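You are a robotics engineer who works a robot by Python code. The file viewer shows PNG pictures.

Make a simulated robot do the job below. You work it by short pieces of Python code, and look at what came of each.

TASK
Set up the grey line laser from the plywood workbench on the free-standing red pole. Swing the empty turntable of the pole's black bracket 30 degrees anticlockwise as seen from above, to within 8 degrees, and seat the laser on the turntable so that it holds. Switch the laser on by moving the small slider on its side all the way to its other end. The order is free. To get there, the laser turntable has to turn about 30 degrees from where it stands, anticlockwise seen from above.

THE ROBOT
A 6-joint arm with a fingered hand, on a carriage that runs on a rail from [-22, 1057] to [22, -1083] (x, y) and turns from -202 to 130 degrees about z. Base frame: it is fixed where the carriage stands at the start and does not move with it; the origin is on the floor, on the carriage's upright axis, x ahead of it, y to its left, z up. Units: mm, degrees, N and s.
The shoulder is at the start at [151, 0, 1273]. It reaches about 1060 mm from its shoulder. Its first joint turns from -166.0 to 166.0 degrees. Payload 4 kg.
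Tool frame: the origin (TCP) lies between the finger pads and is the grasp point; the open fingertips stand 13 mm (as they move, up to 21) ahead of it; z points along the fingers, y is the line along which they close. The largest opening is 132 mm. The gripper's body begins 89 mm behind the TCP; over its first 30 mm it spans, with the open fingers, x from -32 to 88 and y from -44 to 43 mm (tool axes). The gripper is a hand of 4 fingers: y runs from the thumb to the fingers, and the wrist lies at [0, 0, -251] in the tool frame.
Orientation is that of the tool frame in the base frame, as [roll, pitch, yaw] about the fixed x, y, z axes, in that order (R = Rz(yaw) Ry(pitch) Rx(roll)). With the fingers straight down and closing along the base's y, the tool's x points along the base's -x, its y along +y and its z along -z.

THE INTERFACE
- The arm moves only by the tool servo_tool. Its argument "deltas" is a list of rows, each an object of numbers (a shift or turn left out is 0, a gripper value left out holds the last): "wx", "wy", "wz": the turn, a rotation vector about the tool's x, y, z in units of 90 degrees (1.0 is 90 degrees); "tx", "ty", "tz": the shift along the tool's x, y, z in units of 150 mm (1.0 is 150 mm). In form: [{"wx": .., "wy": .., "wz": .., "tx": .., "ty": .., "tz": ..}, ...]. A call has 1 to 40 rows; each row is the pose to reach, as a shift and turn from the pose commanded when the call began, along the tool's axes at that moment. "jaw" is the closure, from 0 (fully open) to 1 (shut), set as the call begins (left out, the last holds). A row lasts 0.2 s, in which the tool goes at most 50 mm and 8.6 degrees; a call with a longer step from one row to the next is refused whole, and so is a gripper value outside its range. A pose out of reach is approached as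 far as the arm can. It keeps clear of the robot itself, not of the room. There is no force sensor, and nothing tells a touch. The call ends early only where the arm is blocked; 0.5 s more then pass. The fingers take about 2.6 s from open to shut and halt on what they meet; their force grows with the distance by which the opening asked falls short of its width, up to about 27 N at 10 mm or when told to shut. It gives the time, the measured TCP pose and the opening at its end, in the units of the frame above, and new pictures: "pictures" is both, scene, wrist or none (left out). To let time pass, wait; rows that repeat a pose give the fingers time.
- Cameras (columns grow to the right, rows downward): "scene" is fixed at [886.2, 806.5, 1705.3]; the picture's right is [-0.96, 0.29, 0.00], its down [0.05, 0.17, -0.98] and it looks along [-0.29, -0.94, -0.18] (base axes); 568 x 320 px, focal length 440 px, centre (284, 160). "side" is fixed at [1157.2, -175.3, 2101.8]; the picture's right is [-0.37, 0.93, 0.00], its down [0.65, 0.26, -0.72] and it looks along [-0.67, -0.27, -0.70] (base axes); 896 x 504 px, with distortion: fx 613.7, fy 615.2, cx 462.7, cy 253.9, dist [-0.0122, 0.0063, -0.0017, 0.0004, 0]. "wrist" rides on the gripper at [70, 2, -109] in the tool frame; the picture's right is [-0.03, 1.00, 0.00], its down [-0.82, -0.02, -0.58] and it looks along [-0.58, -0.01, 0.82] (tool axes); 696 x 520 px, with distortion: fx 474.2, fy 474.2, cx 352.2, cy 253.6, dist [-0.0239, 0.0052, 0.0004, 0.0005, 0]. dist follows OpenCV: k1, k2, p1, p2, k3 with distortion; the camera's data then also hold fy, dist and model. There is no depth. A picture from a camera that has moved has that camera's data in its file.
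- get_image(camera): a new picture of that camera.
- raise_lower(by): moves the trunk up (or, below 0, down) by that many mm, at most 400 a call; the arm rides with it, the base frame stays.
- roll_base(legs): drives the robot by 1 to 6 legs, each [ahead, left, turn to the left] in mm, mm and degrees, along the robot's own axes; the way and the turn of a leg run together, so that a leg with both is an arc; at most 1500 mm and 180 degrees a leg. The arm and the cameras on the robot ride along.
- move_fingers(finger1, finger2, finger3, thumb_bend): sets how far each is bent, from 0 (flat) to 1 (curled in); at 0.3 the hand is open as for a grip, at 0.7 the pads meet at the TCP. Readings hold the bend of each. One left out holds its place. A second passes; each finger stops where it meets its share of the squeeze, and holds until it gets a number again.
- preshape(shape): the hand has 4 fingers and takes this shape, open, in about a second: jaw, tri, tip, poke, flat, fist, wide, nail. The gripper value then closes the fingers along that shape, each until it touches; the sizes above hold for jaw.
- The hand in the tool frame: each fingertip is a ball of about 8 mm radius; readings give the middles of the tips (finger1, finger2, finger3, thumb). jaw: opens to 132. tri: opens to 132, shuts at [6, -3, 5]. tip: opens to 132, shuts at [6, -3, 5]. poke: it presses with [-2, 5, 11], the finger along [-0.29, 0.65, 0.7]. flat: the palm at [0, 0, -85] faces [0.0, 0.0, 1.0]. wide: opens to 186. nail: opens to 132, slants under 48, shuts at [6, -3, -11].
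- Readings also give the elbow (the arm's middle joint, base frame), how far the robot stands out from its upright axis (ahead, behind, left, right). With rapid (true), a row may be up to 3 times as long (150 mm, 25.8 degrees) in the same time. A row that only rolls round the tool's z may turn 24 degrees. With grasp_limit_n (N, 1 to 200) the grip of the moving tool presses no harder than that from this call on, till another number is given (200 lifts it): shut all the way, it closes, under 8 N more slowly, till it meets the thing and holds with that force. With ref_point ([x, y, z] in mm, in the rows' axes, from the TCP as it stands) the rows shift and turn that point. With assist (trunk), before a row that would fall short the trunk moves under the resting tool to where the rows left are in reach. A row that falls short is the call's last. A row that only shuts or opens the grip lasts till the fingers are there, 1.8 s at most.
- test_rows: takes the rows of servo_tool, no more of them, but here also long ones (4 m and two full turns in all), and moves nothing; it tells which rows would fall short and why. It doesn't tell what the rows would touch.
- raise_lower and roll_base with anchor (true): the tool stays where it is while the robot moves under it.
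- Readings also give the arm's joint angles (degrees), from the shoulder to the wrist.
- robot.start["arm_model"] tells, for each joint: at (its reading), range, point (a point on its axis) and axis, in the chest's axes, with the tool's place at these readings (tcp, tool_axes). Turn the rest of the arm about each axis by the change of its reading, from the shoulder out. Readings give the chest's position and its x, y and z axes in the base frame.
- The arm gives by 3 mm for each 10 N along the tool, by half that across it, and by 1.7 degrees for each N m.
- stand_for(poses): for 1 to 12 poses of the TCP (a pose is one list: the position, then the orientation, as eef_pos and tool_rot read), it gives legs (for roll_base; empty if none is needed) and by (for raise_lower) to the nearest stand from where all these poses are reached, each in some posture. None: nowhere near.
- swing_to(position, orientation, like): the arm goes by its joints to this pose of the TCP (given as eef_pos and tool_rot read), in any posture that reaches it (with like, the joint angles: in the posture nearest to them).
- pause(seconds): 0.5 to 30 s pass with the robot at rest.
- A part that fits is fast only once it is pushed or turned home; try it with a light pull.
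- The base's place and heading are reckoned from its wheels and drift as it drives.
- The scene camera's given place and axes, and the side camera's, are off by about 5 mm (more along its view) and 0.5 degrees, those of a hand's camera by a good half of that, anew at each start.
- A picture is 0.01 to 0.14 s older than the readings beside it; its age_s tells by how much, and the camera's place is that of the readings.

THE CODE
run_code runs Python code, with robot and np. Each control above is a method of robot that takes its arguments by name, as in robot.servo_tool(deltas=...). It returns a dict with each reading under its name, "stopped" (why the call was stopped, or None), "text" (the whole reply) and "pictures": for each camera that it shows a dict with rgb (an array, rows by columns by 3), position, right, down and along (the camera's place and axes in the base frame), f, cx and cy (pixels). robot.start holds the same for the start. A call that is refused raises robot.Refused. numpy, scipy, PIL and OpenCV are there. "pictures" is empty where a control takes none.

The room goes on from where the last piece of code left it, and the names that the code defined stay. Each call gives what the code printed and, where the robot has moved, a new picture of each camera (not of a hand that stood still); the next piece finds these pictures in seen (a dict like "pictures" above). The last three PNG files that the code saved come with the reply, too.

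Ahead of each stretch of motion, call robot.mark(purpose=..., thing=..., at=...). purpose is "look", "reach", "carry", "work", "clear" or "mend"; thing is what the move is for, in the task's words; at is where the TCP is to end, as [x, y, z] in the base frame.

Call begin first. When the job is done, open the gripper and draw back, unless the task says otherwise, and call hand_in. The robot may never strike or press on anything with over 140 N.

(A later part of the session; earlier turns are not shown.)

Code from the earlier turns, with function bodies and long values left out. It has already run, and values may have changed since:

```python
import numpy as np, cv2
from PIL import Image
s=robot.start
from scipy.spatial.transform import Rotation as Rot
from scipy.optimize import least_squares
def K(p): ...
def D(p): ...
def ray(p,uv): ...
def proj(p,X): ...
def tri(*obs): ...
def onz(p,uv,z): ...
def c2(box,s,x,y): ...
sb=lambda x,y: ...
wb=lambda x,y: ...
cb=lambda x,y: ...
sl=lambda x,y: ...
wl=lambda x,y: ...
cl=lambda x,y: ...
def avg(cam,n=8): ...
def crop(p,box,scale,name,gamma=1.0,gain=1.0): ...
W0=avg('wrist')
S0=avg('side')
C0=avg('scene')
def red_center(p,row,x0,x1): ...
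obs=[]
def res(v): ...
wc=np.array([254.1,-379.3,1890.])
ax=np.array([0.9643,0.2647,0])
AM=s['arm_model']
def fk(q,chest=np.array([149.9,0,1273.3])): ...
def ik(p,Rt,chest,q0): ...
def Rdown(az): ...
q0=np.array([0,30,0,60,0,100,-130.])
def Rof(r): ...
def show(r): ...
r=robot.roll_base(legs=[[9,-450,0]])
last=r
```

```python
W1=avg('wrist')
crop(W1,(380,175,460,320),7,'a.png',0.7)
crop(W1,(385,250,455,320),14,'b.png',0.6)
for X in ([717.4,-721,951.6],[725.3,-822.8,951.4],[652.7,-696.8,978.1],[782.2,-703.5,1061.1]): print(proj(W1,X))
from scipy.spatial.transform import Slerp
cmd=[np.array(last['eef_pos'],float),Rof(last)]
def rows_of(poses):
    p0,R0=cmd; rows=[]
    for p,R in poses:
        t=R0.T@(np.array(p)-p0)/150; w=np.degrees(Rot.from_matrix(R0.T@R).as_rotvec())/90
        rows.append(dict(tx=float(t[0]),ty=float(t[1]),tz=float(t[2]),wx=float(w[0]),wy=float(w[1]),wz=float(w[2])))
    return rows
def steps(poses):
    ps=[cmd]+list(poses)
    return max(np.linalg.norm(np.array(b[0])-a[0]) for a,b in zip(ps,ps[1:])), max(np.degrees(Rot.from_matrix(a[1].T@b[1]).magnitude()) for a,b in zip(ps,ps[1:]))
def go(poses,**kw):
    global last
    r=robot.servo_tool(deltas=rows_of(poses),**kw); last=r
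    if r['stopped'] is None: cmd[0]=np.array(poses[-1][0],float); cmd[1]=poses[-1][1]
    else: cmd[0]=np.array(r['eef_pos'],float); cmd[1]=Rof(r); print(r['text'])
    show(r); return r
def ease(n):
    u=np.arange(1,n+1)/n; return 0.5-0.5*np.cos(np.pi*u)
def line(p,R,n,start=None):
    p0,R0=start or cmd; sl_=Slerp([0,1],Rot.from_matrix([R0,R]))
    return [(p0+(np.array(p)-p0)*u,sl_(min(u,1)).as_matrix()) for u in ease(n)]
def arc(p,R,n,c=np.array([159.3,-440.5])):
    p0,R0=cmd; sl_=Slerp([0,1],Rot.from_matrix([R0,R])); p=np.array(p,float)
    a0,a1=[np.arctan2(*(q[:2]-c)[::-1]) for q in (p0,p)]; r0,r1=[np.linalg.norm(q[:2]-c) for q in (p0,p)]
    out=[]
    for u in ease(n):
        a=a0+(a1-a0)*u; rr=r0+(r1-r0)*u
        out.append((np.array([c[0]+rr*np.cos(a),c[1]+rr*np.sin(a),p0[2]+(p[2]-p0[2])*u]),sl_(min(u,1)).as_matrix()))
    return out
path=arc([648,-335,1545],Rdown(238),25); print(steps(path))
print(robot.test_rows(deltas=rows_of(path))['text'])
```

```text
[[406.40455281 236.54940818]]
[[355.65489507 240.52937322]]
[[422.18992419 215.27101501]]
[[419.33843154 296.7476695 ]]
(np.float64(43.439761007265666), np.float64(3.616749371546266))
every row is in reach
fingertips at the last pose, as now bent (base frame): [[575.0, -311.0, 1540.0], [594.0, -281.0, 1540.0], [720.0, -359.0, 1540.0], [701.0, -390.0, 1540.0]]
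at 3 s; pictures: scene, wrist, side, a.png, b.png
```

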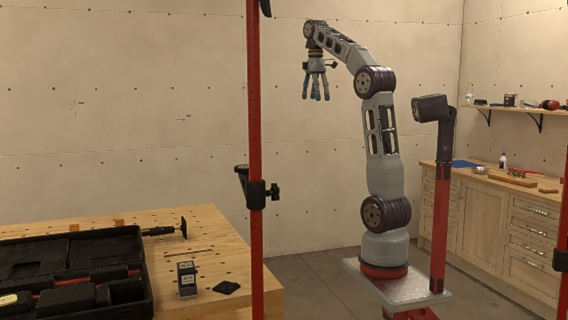

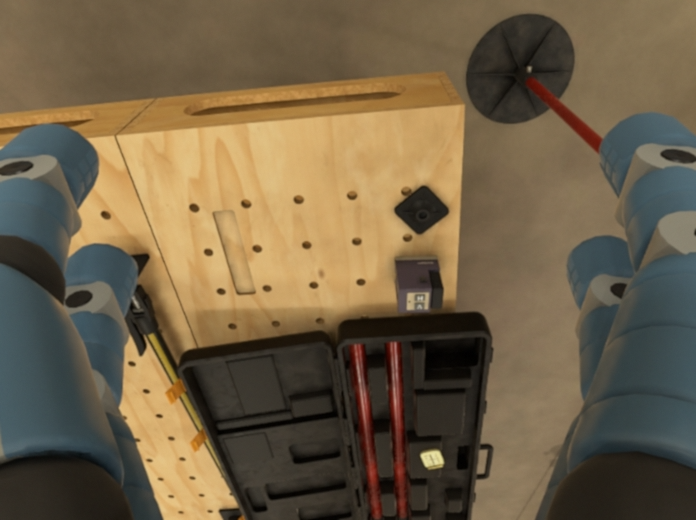

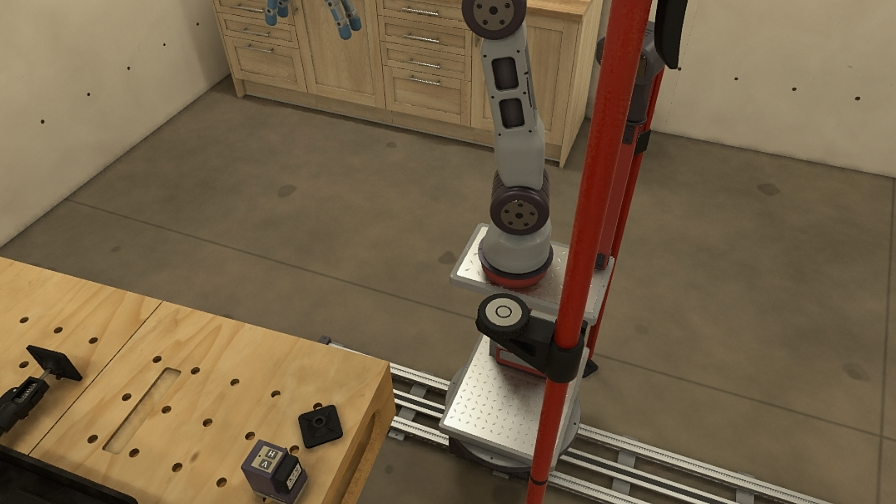

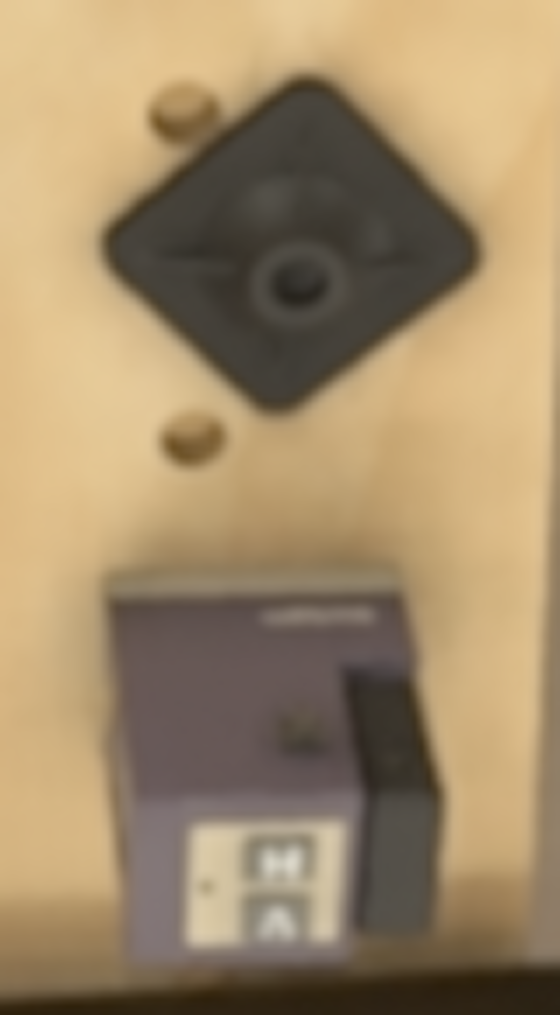

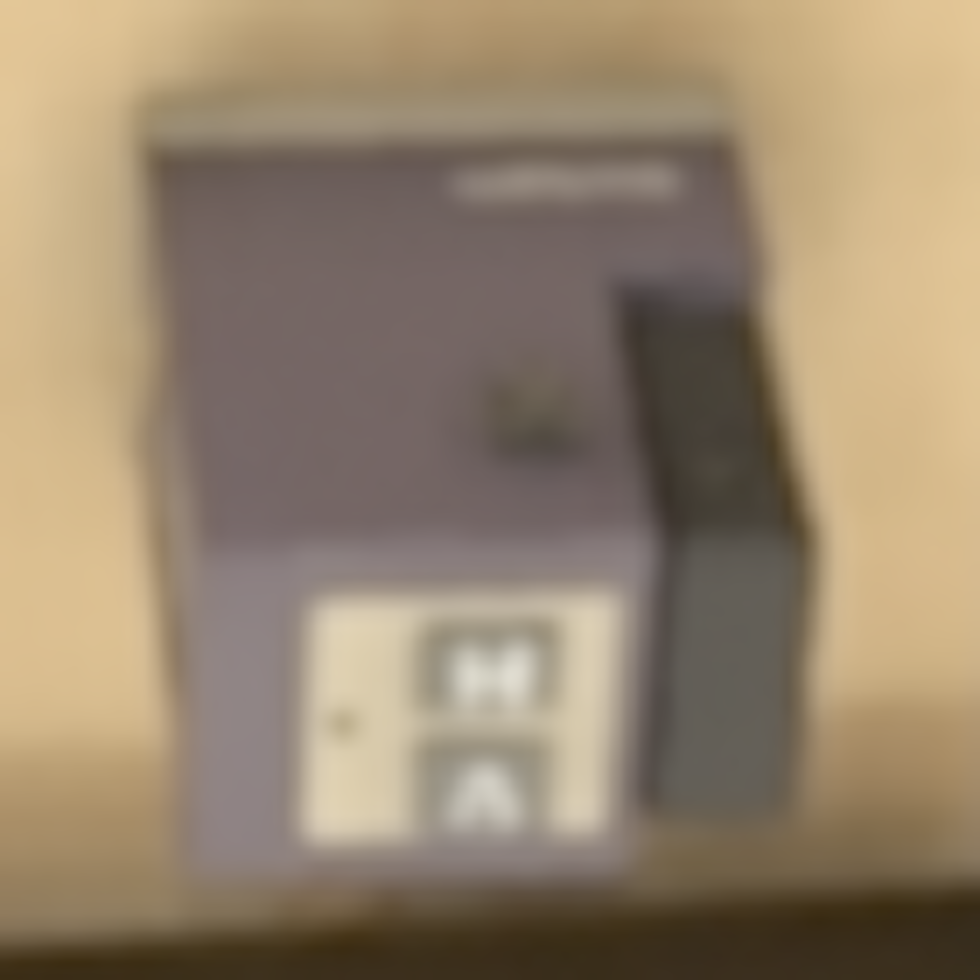

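```python
robot.mark(purpose='reach',thing='turntable of the black bracket',at=[648,-323,1475])
r=go(path,jaw=0.28)
W2=avg('wrist'); r2=r
crop(W2,(174,130,522,390),3,'a.png',0.6)
```

```text
{'stopped': None, 'clock': 8.1, 'eef_pos': [647.7, -335.8, 1545.8], 'tool_rot': [179.9, 0.1, -122.1], 'opening': 90.3, 'joint angles': [-11.7, 13.9, 0.0, 63.5, 0.2, 102.6, -135.8], 'fingertips': [[17.9, 54.7, 4.5], [-18.0, 54.7, 4.9], [-17.9, -54.6, 4.8], [18.1, -56.5, 5.0]], 'bend': [0.42, 0.42, 0.42, 0.43], 'robot x, y, heading': [6.5, -441.9, 0.4], 'chest position': [159.1, -441.0, 1272.5]}
at 8 s; pictures: scene, wrist, side, a.png
```

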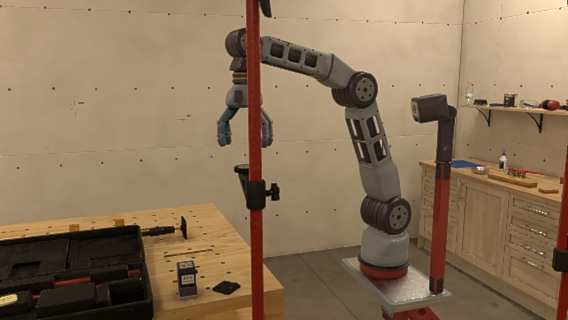

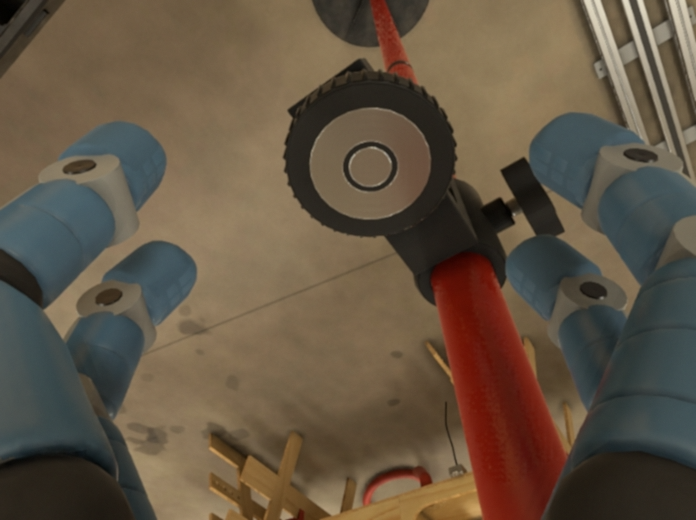

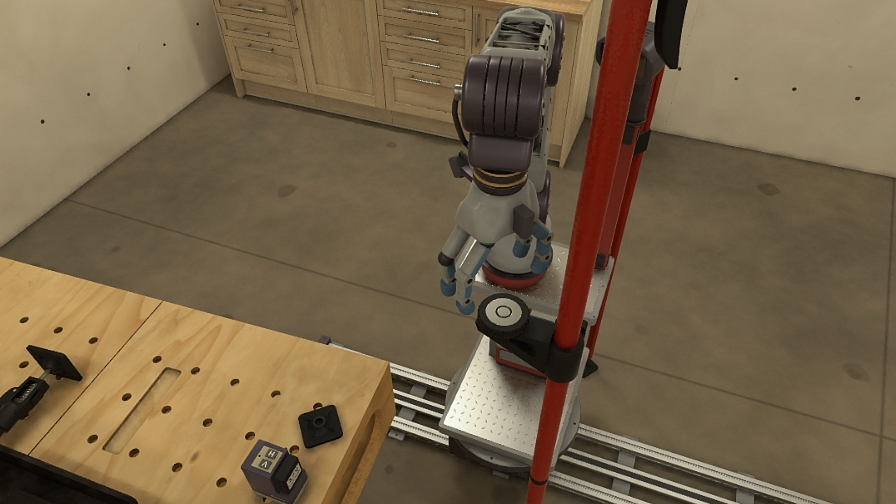

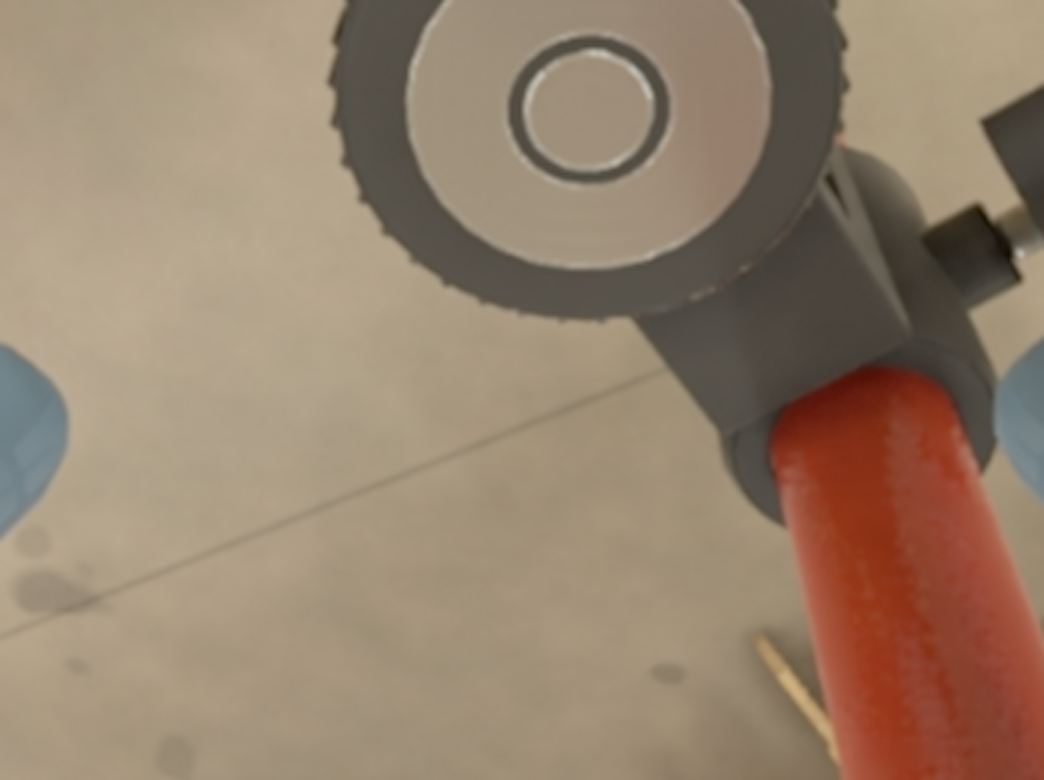

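```python
from scipy.ndimage import map_coordinates, gaussian_filter
def gray(p): return np.asarray(p['rgb'],float).mean(2)
def edge_pts(p,c,rad,w,sign=-1,angs=np.arange(0,360,6)):
    g=gray(p); out=[]
    for a in np.radians(angs):
        rs=np.linspace(rad-w,rad+w,81)
        X=np.array(c)+np.outer(rs,[np.cos(a),np.sin(a),0]); uv=proj(p,X)
        v=map_coordinates(g,[uv[:,1],uv[:,0]],order=3); d=sign*np.gradient(v)
        out.append(uv[np.argmax(d)])
    return np.array(out)
def fit_circle(p,uv,z):
    X=np.array([ (lambda o,d:o+d*(z-o[2])/d[2])(*ray(p,u)) for u in uv])
    f=lambda v:np.hypot(X[:,0]-v[0],X[:,1]-v[1])-v[2]
    r=least_squares(f,[*X[:,:2].mean(0),20],loss='soft_l1',f_scale=.2); return r.x.round(2),r.fun.std().round(2)
for name,p,uvc in [('W0',W0,(416.3,469.8)),('S0',S0,(503.3,311.3)),('W2',W2,(370.3,165.6))]:
    c=onz(p,uvc,1480); uv=edge_pts(p,c,24,3)
    for z in (1476,1480,1484): print(name,z,*fit_circle(p,uv,z))
print(tri((W2,(370.3,165.6)),(W0,(416.3,469.8))),tri((W2,(370.3,165.6)),(S0,(503.3,311.3))),tri((W2,(370.3,165.6)),cb(292,164)))
crop(W2,(270,50,470,250),5,'a.png',0.6,1.5)
S2=avg('side',4);C2=avg('scene',4)
crop(S2,(420,200,600,350),6,'b.png',0.7)
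crop(C2,(200,90,300,220),8,'c.png',0.7)
ft=np.array(r2['fingertips'])@Rof(r2).T+r2['eef_pos']
print(proj(S2,ft),proj(C2,ft),proj(W2,ft))
```

```text
W0 1476 [ 656.51 -323.65   25.15] 0.22
W0 1480 [ 649.58 -324.45   24.78] 0.22
W0 1484 [ 642.66 -325.26   24.41] 0.21
S0 1476 [ 642.27 -323.2    24.07] 0.24
S0 1480 [ 645.56 -322.26   23.92] 0.24
S0 1484 [ 648.85 -321.31   23.76] 0.24
W2 1476 [ 647.83 -320.41   24.75] 0.07
W2 1480 [ 646.93 -322.07   24.19] 0.07
W2 1484 [ 646.04 -323.73   23.64] 0.07
(array([ 645.8, -324.1, 1482.2]), [[-0.7, -1.5], [0.6, 0.3]]) (array([ 646.2, -322.3, 1480.3]), [[0.9, 0.5], [-0.3, 0.1]]) (array([ 651.1, -322.6, 1478.3]), [[-10.1, 4.1], [1.7, 0.2]])
[[518.99632265 251.71873978]
 [536.98187814 267.69611698]
 [468.26585386 305.93576588]
 [449.75227808 288.91323666]] [[266.83682663 141.79881045]
 [262.69626033 143.787202  ]
 [223.60040002 142.26428307]
 [228.12066602 140.55453983]] [[558.94232619 161.64881095]
 [531.82879792 271.53531845]
 [170.98208717 279.23565226]
 [130.22353053 170.9605075 ]]
at 8 s; pictures: a.png, b.png, c.png
```

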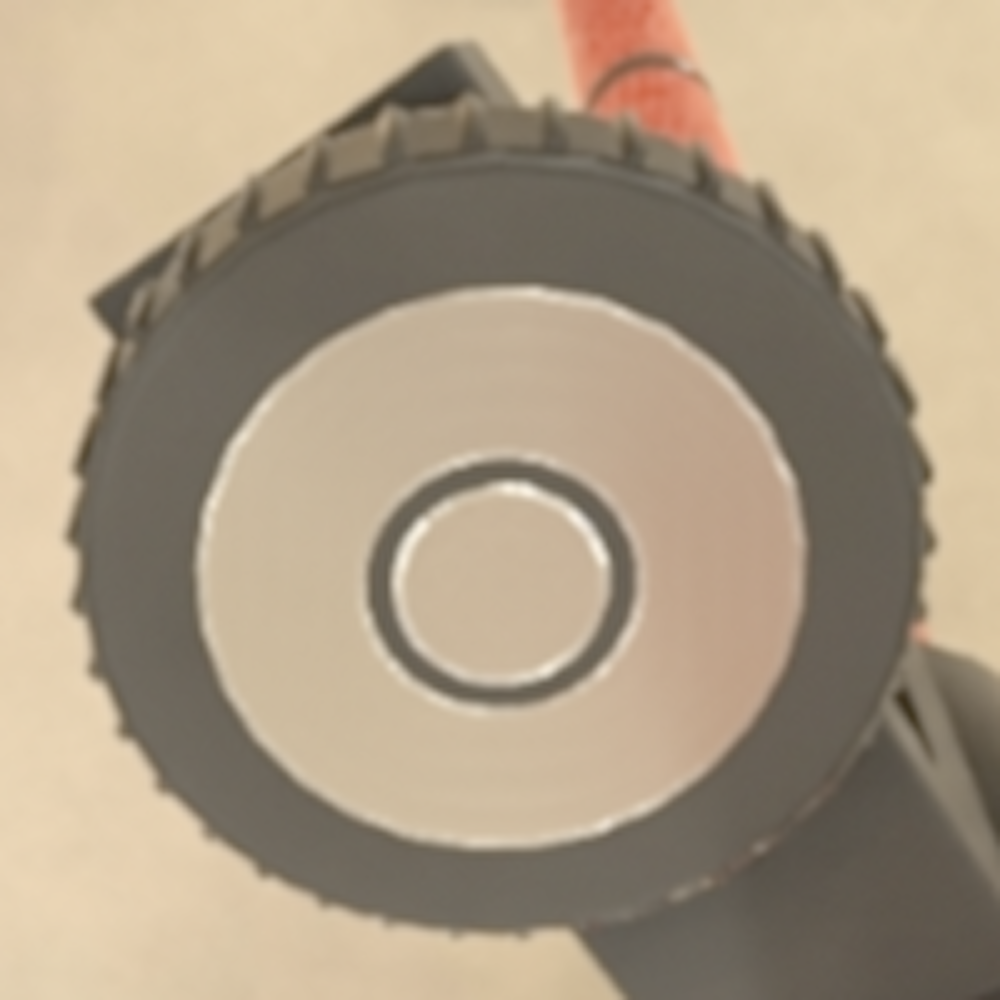

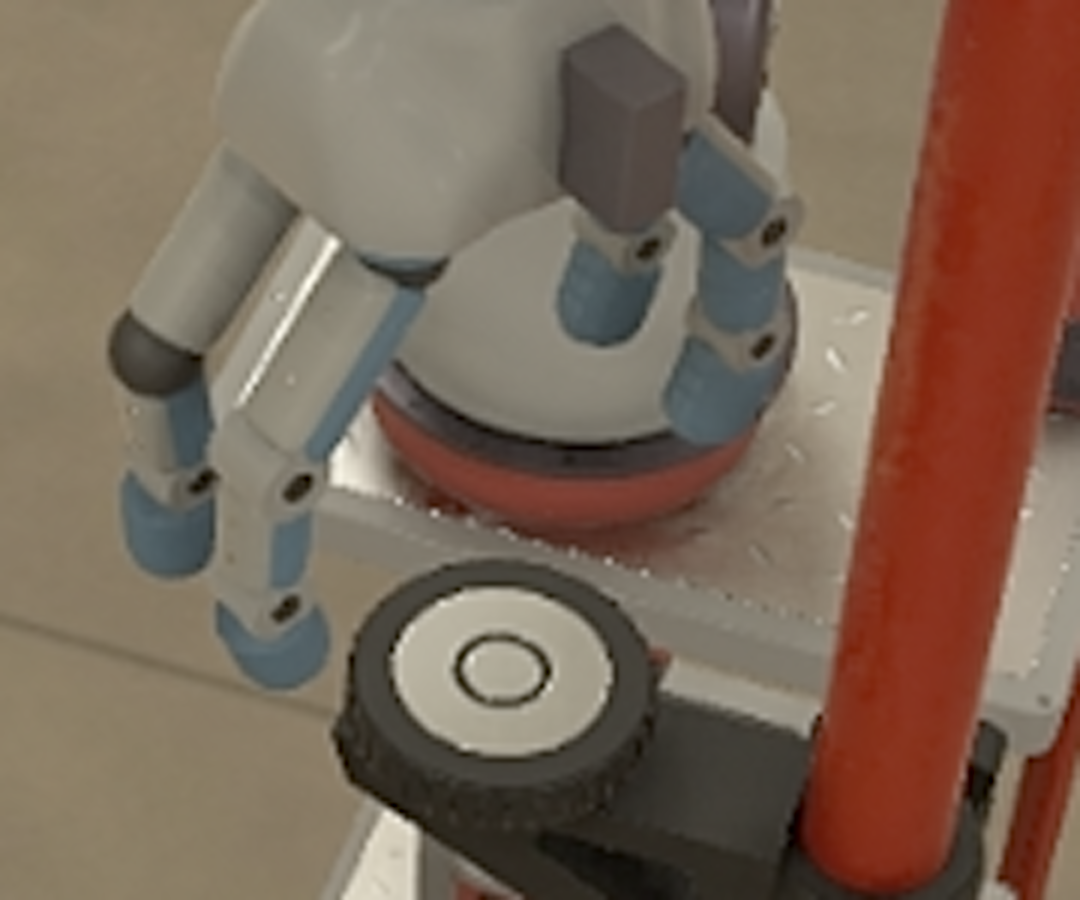

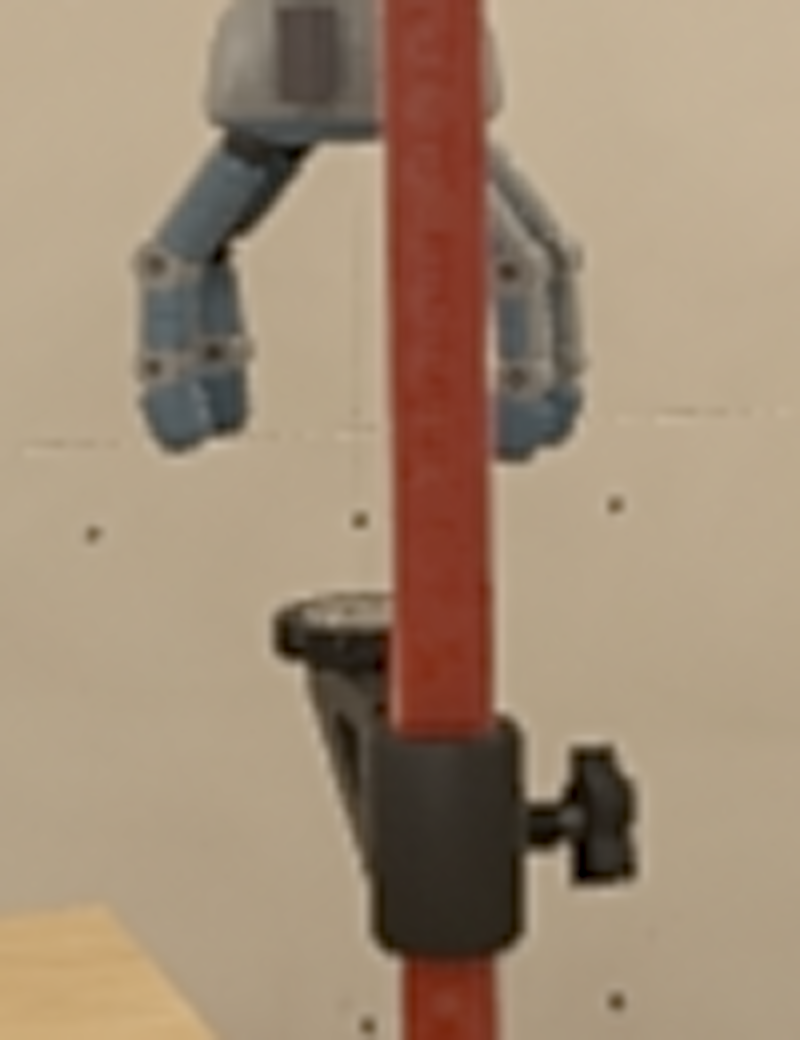

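```python
def overlay(p,box,scale,name,polys=(),pts=(),gamma=0.7,gain=1.0):
    a=np.asarray(p['rgb'],float)[box[1]:box[3],box[0]:box[2]]/255
    a=cv2.resize(a,None,fx=scale,fy=scale,interpolation=cv2.INTER_CUBIC)
    a=np.ascontiguousarray(np.clip(np.clip(a*gain,0,1)**gamma*255,0,255).astype(np.uint8))
    tr=lambda X:((proj(p,X)-box[:2]+.5)*scale-.5)
    for X in polys: cv2.polylines(a,[(tr(X)*16).astype(np.int32)],True,(0,255,0),1,cv2.LINE_AA,4)
    for X in pts:
        u=tr(X)[0]; cv2.circle(a,(int(u[0]),int(u[1])),3,(255,255,0),-1)
    Image.fromarray(a).save(name)
def ball(p,c,r=8):
    d=np.array(c)-p['position']; d/=np.linalg.norm(d); e=np.cross(d,[1,0,0.1]); e/=np.linalg.norm(e); f=np.cross(d,e)
    t=np.linspace(0,2*np.pi,40); return c+r*(np.outer(np.cos(t),e)+np.outer(np.sin(t),f))
def circ(c,r):
    t=np.linspace(0,2*np.pi,73); return np.array(c)+r*np.stack([np.cos(t),np.sin(t),0*t],1)
TT=np.array([646.7,-322.5,1481.])
overlay(W2,(60,40,640,340),2,'a.png',[ball(W2,c) for c in ft]+[circ(TT,24),circ(TT,33),circ(TT-[0,0,18],34)])
overlay(S2,(430,230,560,345),8,'b.png',[ball(S2,c) for c in ft]+[circ(TT,24),circ(TT,33),circ(TT-[0,0,18],34)],gain=1.4)
T0=np.array([648.2,-324.6,1481.])
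overlay(W0,(375,425,465,495),12,'c.png',[circ(T0,24),circ(T0,33),circ(T0-[0,0,18],34)],gain=1.4)
```

```text
at 8 s; pictures: a.png, b.png, c.png
```

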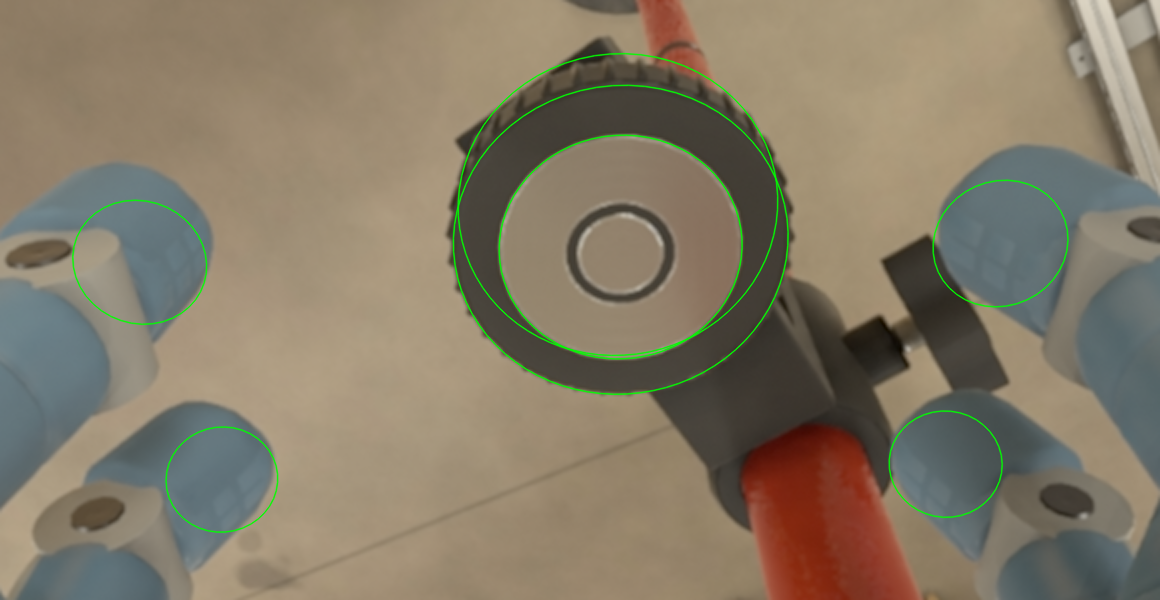

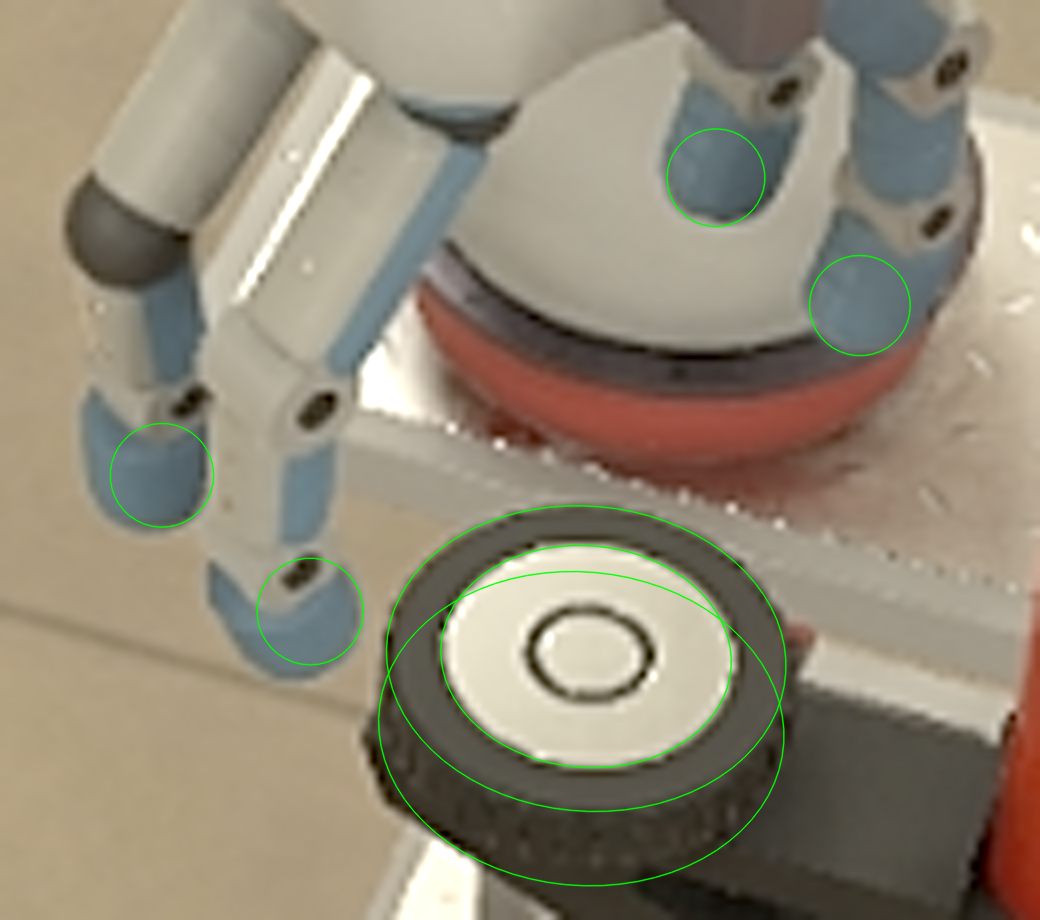

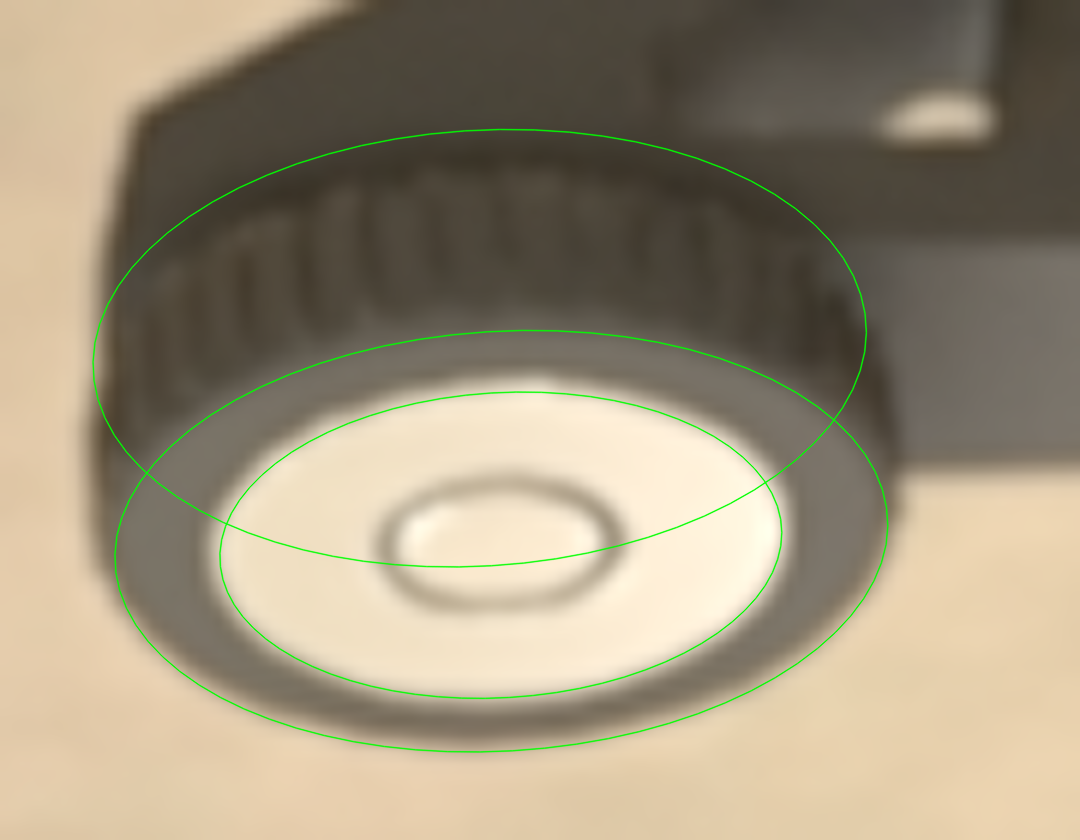

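```python
robot.mark(purpose='reach',thing='turntable of the black bracket',at=[646.7,-322.5,1476])
p0=cmd[0].copy(); tgt=np.array([646.8,-322.3,1475.6])
n=8; path=[]
for u in ease(n):
    v=min(1,u*1.5); v=v*(2-v)
    path.append((np.r_[p0[:2]+(tgt[:2]-p0[:2])*v,p0[2]+(tgt[2]-p0[2])*u],Rdown(238+2*v)))
r=go(path)
W3=avg('wrist'); r3=r
c=TT; uv=edge_pts(W3,c,24,2.5)
for z in (1479,1480,1481,1482): print(z,*fit_circle(W3,uv,z), *fit_circle(W2,edge_pts(W2,c,24,2.5),z))
ft=np.array(r['fingertips'])@Rof(r).T+r['eef_pos']
overlay(W3,(60,40,640,400),2,'a.png',[ball(W3,c) for c in ft]+[circ(TT,24),circ(TT,33)])
```

```text
{'stopped': None, 'clock': 10.0, 'eef_pos': [646.7, -322.0, 1475.3], 'tool_rot': [179.8, 0.0, -120.3], 'opening': 90.3, 'joint angles': [-13.2, 11.8, 0.0, 77.1, 0.2, 91.2, -136.1], 'fingertips': [[17.9, 54.7, 4.5], [-18.0, 54.7, 4.9], [-17.9, -54.6, 4.8], [18.1, -56.5, 5.0]], 'bend': [0.42, 0.42, 0.42, 0.43], 'robot x, y, heading': [6.5, -441.9, 0.4], 'chest position': [159.2, -441.0, 1272.5]}
1479 [ 647.41 -321.68   24.25] 0.07 [ 647.16 -321.65   24.33] 0.07
1480 [ 647.04 -322.24   24.02] 0.07 [ 646.94 -322.06   24.19] 0.07
1481 [ 646.68 -322.8    23.79] 0.07 [ 646.71 -322.47   24.05] 0.07
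1482 [ 646.32 -323.37   23.56] 0.07 [ 646.49 -322.89   23.91] 0.07
at 10 s; pictures: scene, wrist, side, a.png
```

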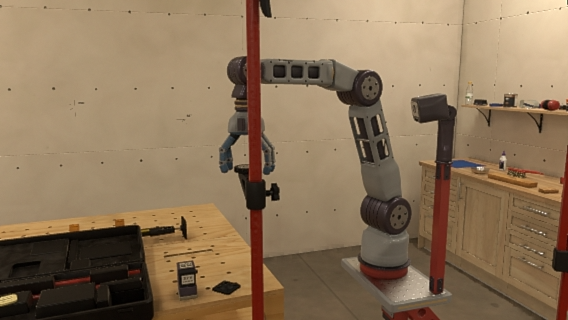

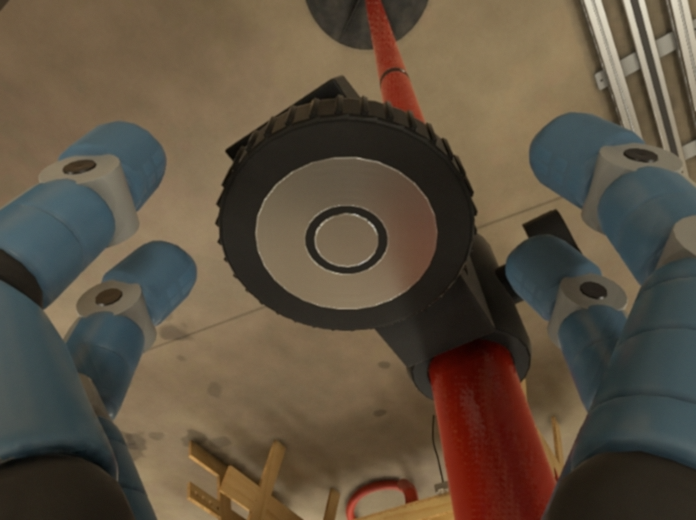

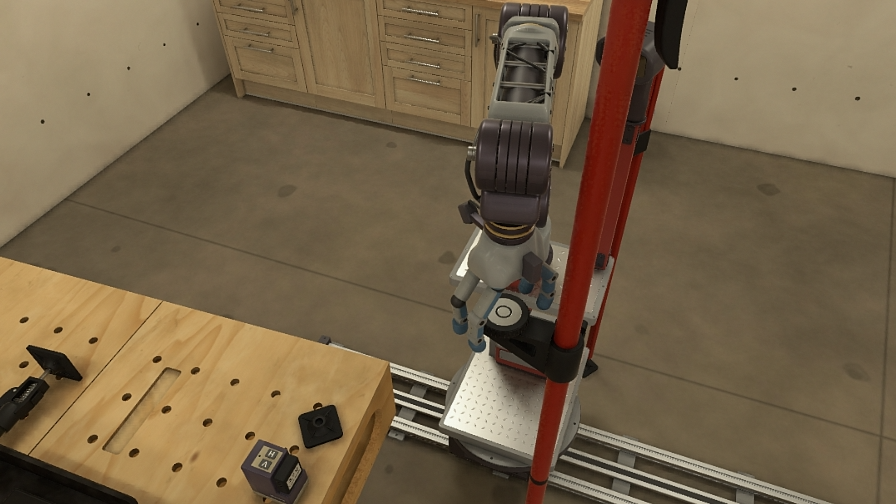

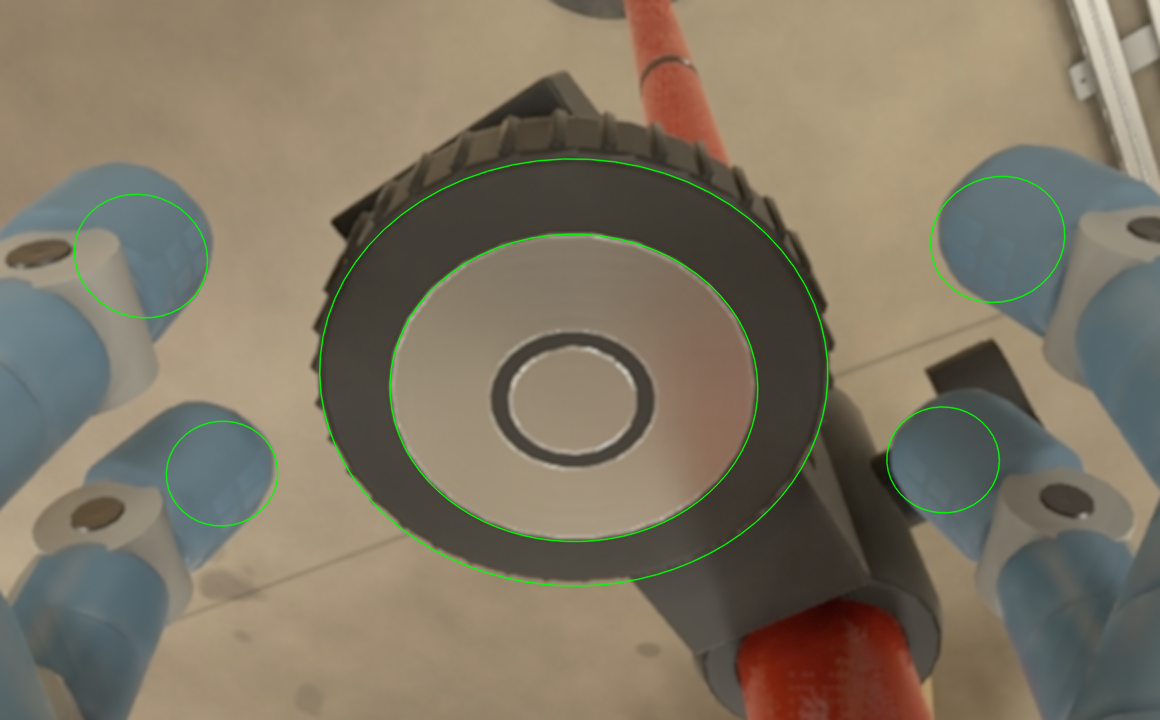

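```python
robot.mark(purpose='work',thing='turntable of the black bracket',at=[646.7,-322.3,1476])
r=go([(cmd[0].copy(),cmd[1])],jaw=1.0,grasp_limit_n=20)
W4=avg('wrist'); r4=r
TT=np.array([647.2,-322.0,1479.6])
def knurl(p,c,angs=np.arange(190,330,0.25),rad=33.6,dz=(-3,-12)):
    g=gray(p); out=0
    for z in np.linspace(*dz,10):
        X=np.array(c)+np.stack([rad*np.cos(np.radians(angs)),rad*np.sin(np.radians(angs)),0*angs+z],1)
        uv=proj(p,X); out=out+map_coordinates(g,[uv[:,1],uv[:,0]],order=1)
    return angs,out/10
from scipy.signal import find_peaks
def knurl_pk(p,c,a0,a1):
    a,v=knurl(p,c,np.arange(a0,a1,.1)); v=v-gaussian_filter(v,50); v=gaussian_filter(v,4)
    return a[find_peaks(-v,distance=60)[0]].round(1)
for p in (W3,W4):
    cc,_=fit_circle(p,edge_pts(p,TT,24,2.5),TT[2]); print(cc, knurl_pk(p,[cc[0],cc[1],TT[2]],205,280))
crop(W4,(130,60,570,360),3,'a.png',0.6,1.3)
```

```text
{'stopped': None, 'clock': 12.1, 'eef_pos': [647.4, -322.4, 1477.3], 'tool_rot': [179.9, -0.1, -120.2], 'opening': 54.8, 'joint angles': [-13.3, 11.8, 0.0, 77.0, 0.1, 91.3, -136.1], 'fingertips': [[18.1, 34.3, 5.0], [-18.1, 35.4, 5.1], [-18.7, -36.3, 5.0], [17.5, -35.6, 5.2]], 'bend': [0.54, 0.53, 0.53, 0.53], 'robot x, y, heading': [6.5, -441.9, 0.4], 'chest position': [159.1, -441.0, 1272.5]}
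[ 647.19 -322.01   24.11] [210.4 220.8 231.3 241.5 251.4 262.  272.8]
[ 647.08 -321.88   24.12] [210.3 220.7 231.2 241.6 251.3 261.9 272.6]
at 12 s; pictures: scene, wrist, side, a.png
```

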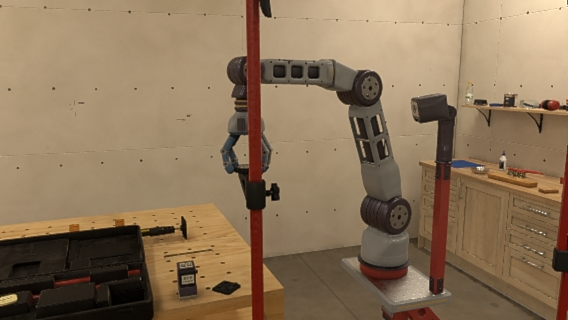

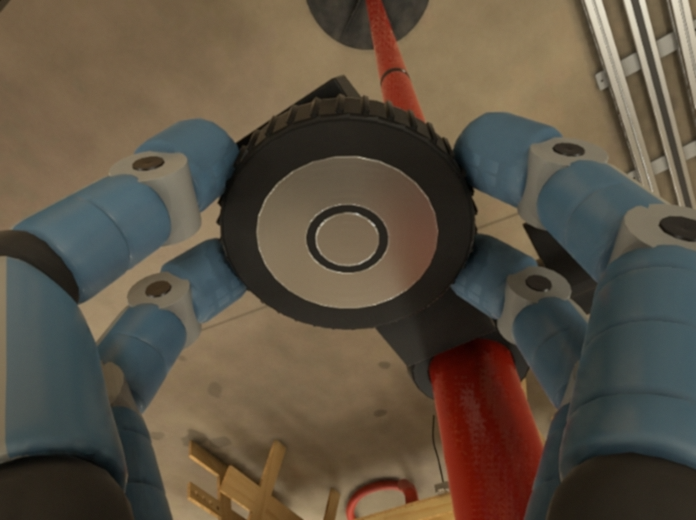

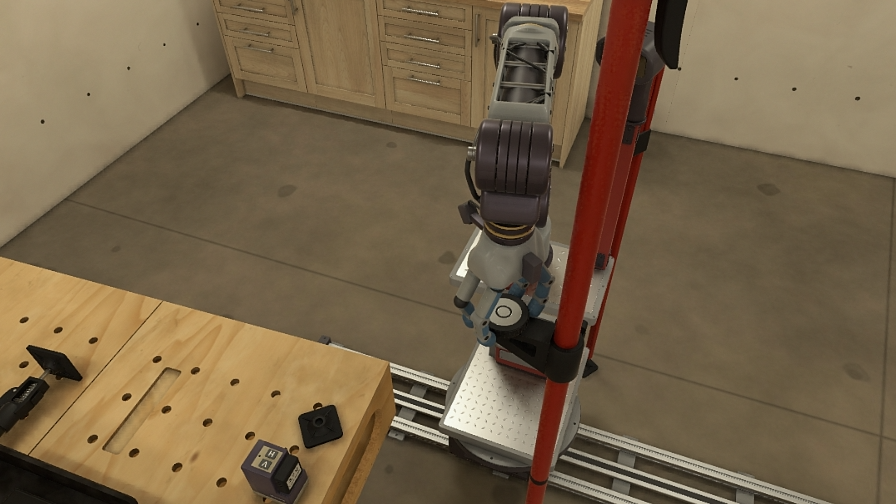

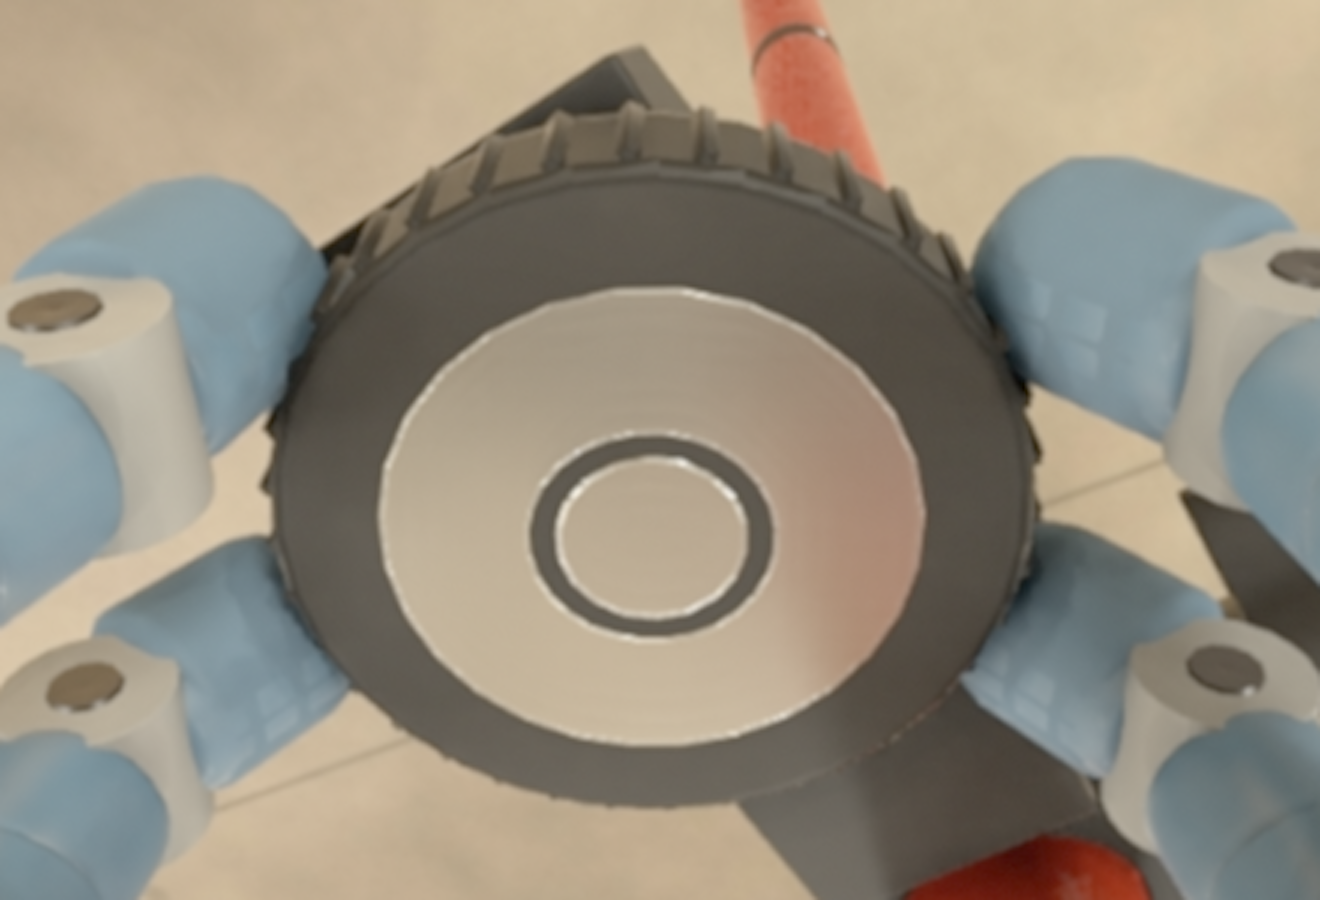

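```python
def facet(p,c,Ns=range(16,60)):
    cc,_=fit_circle(p,edge_pts(p,c,24,2.5),c[2]); c=np.array([cc[0],cc[1],c[2]])
    g=gray(p); angs=np.arange(0,360,1.); rr=[]
    rs=np.linspace(cc[2]-1,cc[2]+1,201)
    for a in np.radians(angs):
        uv=proj(p,c+np.outer(rs,[np.cos(a),np.sin(a),0])); v=map_coordinates(g,[uv[:,1],uv[:,0]],order=3)
        d=np.clip(-np.gradient(v),0,None)**2; rr.append((d*rs).sum()/d.sum())
    rr=np.array(rr); F={N:np.mean((rr-rr.mean())*np.exp(1j*N*np.radians(angs))) for N in Ns}
    top=sorted(F,key=lambda N:-abs(F[N]))[:3]
    return [(N,round(abs(F[N]),4),round(np.degrees(np.angle(F[N]))/N%(360/N),2)) for N in top]
for p in (W2,W3,W4): print(facet(p,TT))
```

```text
[(28, np.float64(0.0288), np.float64(0.64)), (30, np.float64(0.0051), np.float64(1.59)), (27, np.float64(0.0045), np.float64(8.82))]
[(28, np.float64(0.0322), np.float64(0.76)), (56, np.float64(0.0067), np.float64(0.73)), (30, np.float64(0.0035), np.float64(5.11))]
[(28, np.float64(0.0286), np.float64(0.89)), (56, np.float64(0.0071), np.float64(0.61)), (23, np.float64(0.0038), np.float64(13.38))]
at 12 s; pictures: none, as the robot has not moved
```

```python
robot.mark(purpose='work',thing='turntable of the black bracket',at=[646.9,-322.2,1476])
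p0,R0=cmd[0].copy(),cmd[1].copy(); ax0=np.array([647.0,-322.1,p0[2]])
path=[]
for u in ease(9):
    Rz=Rot.from_euler('z',30.5*u,degrees=True).as_matrix(); path.append((ax0+Rz@(p0-ax0),Rz@R0))
r=go(path)
W5=avg('wrist'); r5=r
cc,_=fit_circle(W5,edge_pts(W5,TT,24,2.5),TT[2]); print(cc, knurl_pk(W5,[cc[0],cc[1],TT[2]],235,310), facet(W5,TT))
```

```text
{'stopped': None, 'clock': 14.3, 'eef_pos': [646.6, -322.4, 1476.3], 'tool_rot': [-179.9, 0.0, -89.7], 'opening': 52.0, 'joint angles': [-13.3, 11.9, 0.0, 77.0, -0.1, 91.2, -166.7], 'fingertips': [[18.7, 33.2, 5.2], [-18.1, 33.7, 5.3], [-17.8, -35.0, 5.5], [19.2, -34.0, 4.6]], 'bend': [0.55, 0.55, 0.54, 0.54], 'robot x, y, heading': [6.5, -441.9, 0.4], 'chest position': [159.2, -440.7, 1272.5]}
[ 649.83 -322.74   24.14] [240.3 251.  261.2 271.6 281.8 292.6 302.1] [(28, np.float64(0.032), np.float64(4.95)), (56, np.float64(0.0065), np.float64(4.91)), (20, np.float64(0.0032), np.float64(17.49))]
at 14 s; pictures: scene, wrist, side
```

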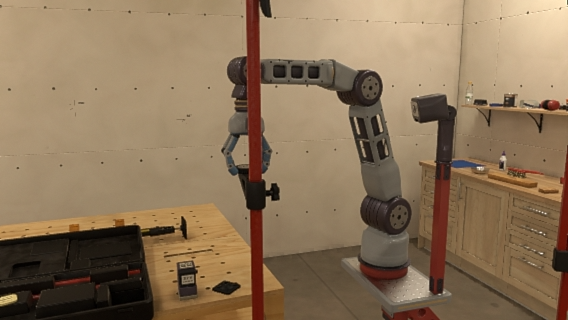

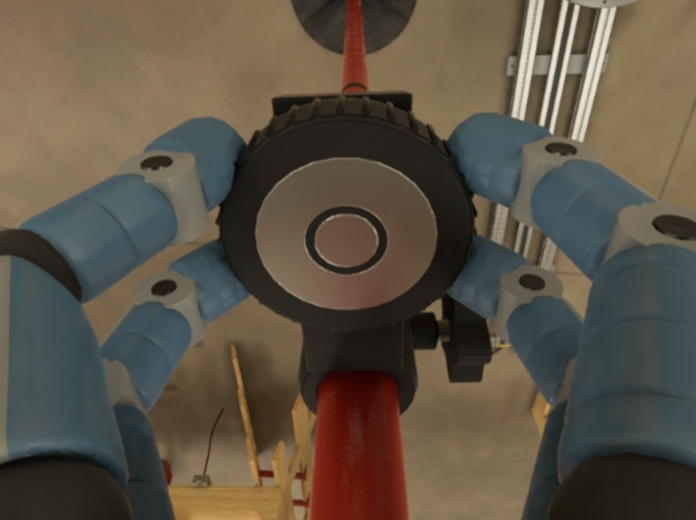

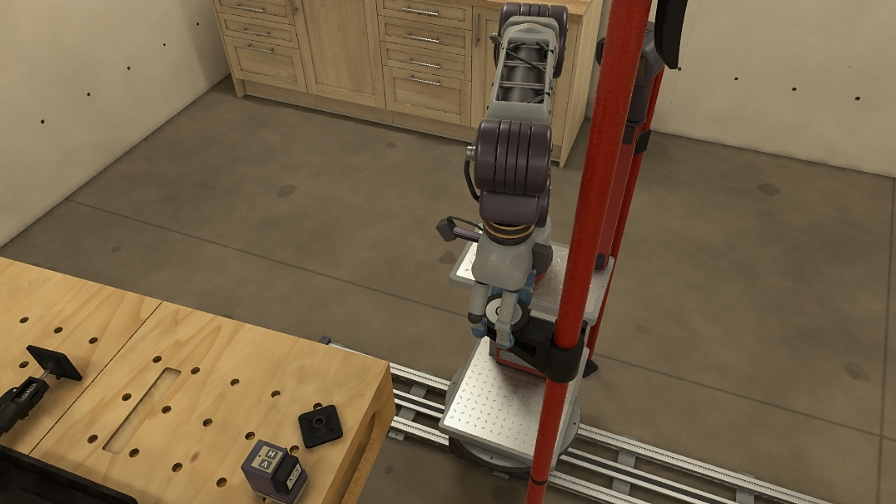

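```python
def rel(p,r):
    R=Rof(r); Rc=np.stack([p['right'],p['down'],p['along']],1)
    return R.T@(p['position']-np.array(r['eef_pos'])), R.T@Rc
t0,Rc0=rel(W0,s)
for p,r in ((W0,s),(W2,r2),(W3,r3),(W4,r4),(W5,r5),(seen['wrist'],r5)):
    t,Rc=rel(p,r); print(t.round(2),np.degrees(Rot.from_matrix(Rc@Rc0.T).as_rotvec()).round(2),p['position'])
g=robot.get_image(camera='wrist'); print(g.keys()); print(g['text'])
S5=avg('side',4);C5=avg('scene',4)
for a,b,box in ((S0,S5,(590,100,640,130)),(C0,C5,(235,0,280,25))):
    A=gray(a)[box[1]:box[3],box[0]:box[2]];B=gray(b)[box[1]:box[3],box[0]:box[2]]
    print(cv2.phaseCorrelate(A,B))
print([red_center(p,10,238,262) for p in (C0,C5)],[red_center(p,420,530,570) for p in (S0,S5)])
```

```text
[  69.8    1.2 -109.2] [-0.  0. -0.] [ 184.5 -378.4 1748.6]
[  70.21    2.89 -108.02] [-0.19 -0.08  0.14] [ 608.  -394.  1653.7]
[  69.77    3.04 -108.99] [-0.11 -0.01  0.03] [ 609.2 -380.9 1584.3]
[  69.88    3.83 -107.37] [-0.14 -0.08  0.11] [ 609.2 -380.8 1584.8]
[ 7.050e+01 -2.000e-02 -1.085e+02] [-0.29  0.11  0.19] [ 646.8 -392.9 1584.8]
[ 7.050e+01 -2.000e-02 -1.085e+02] [-0.29  0.11  0.19] [ 646.8 -392.9 1584.8]
dict_keys(['stopped', 'text', 'taken', 'pictures'])
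taken
((-4.329829778740191, -2.584083521623544), 0.14405272764682484)
((0.46303166746940505, 0.5429493474490101), 0.9922199451624207)
[(np.float64(252.0), np.int64(11)), (np.float64(252.0), np.int64(11))] [(np.float64(549.5), np.int64(20)), (np.float64(549.5), np.int64(20))]
at 14 s; pictures: none, as the robot has not moved
```

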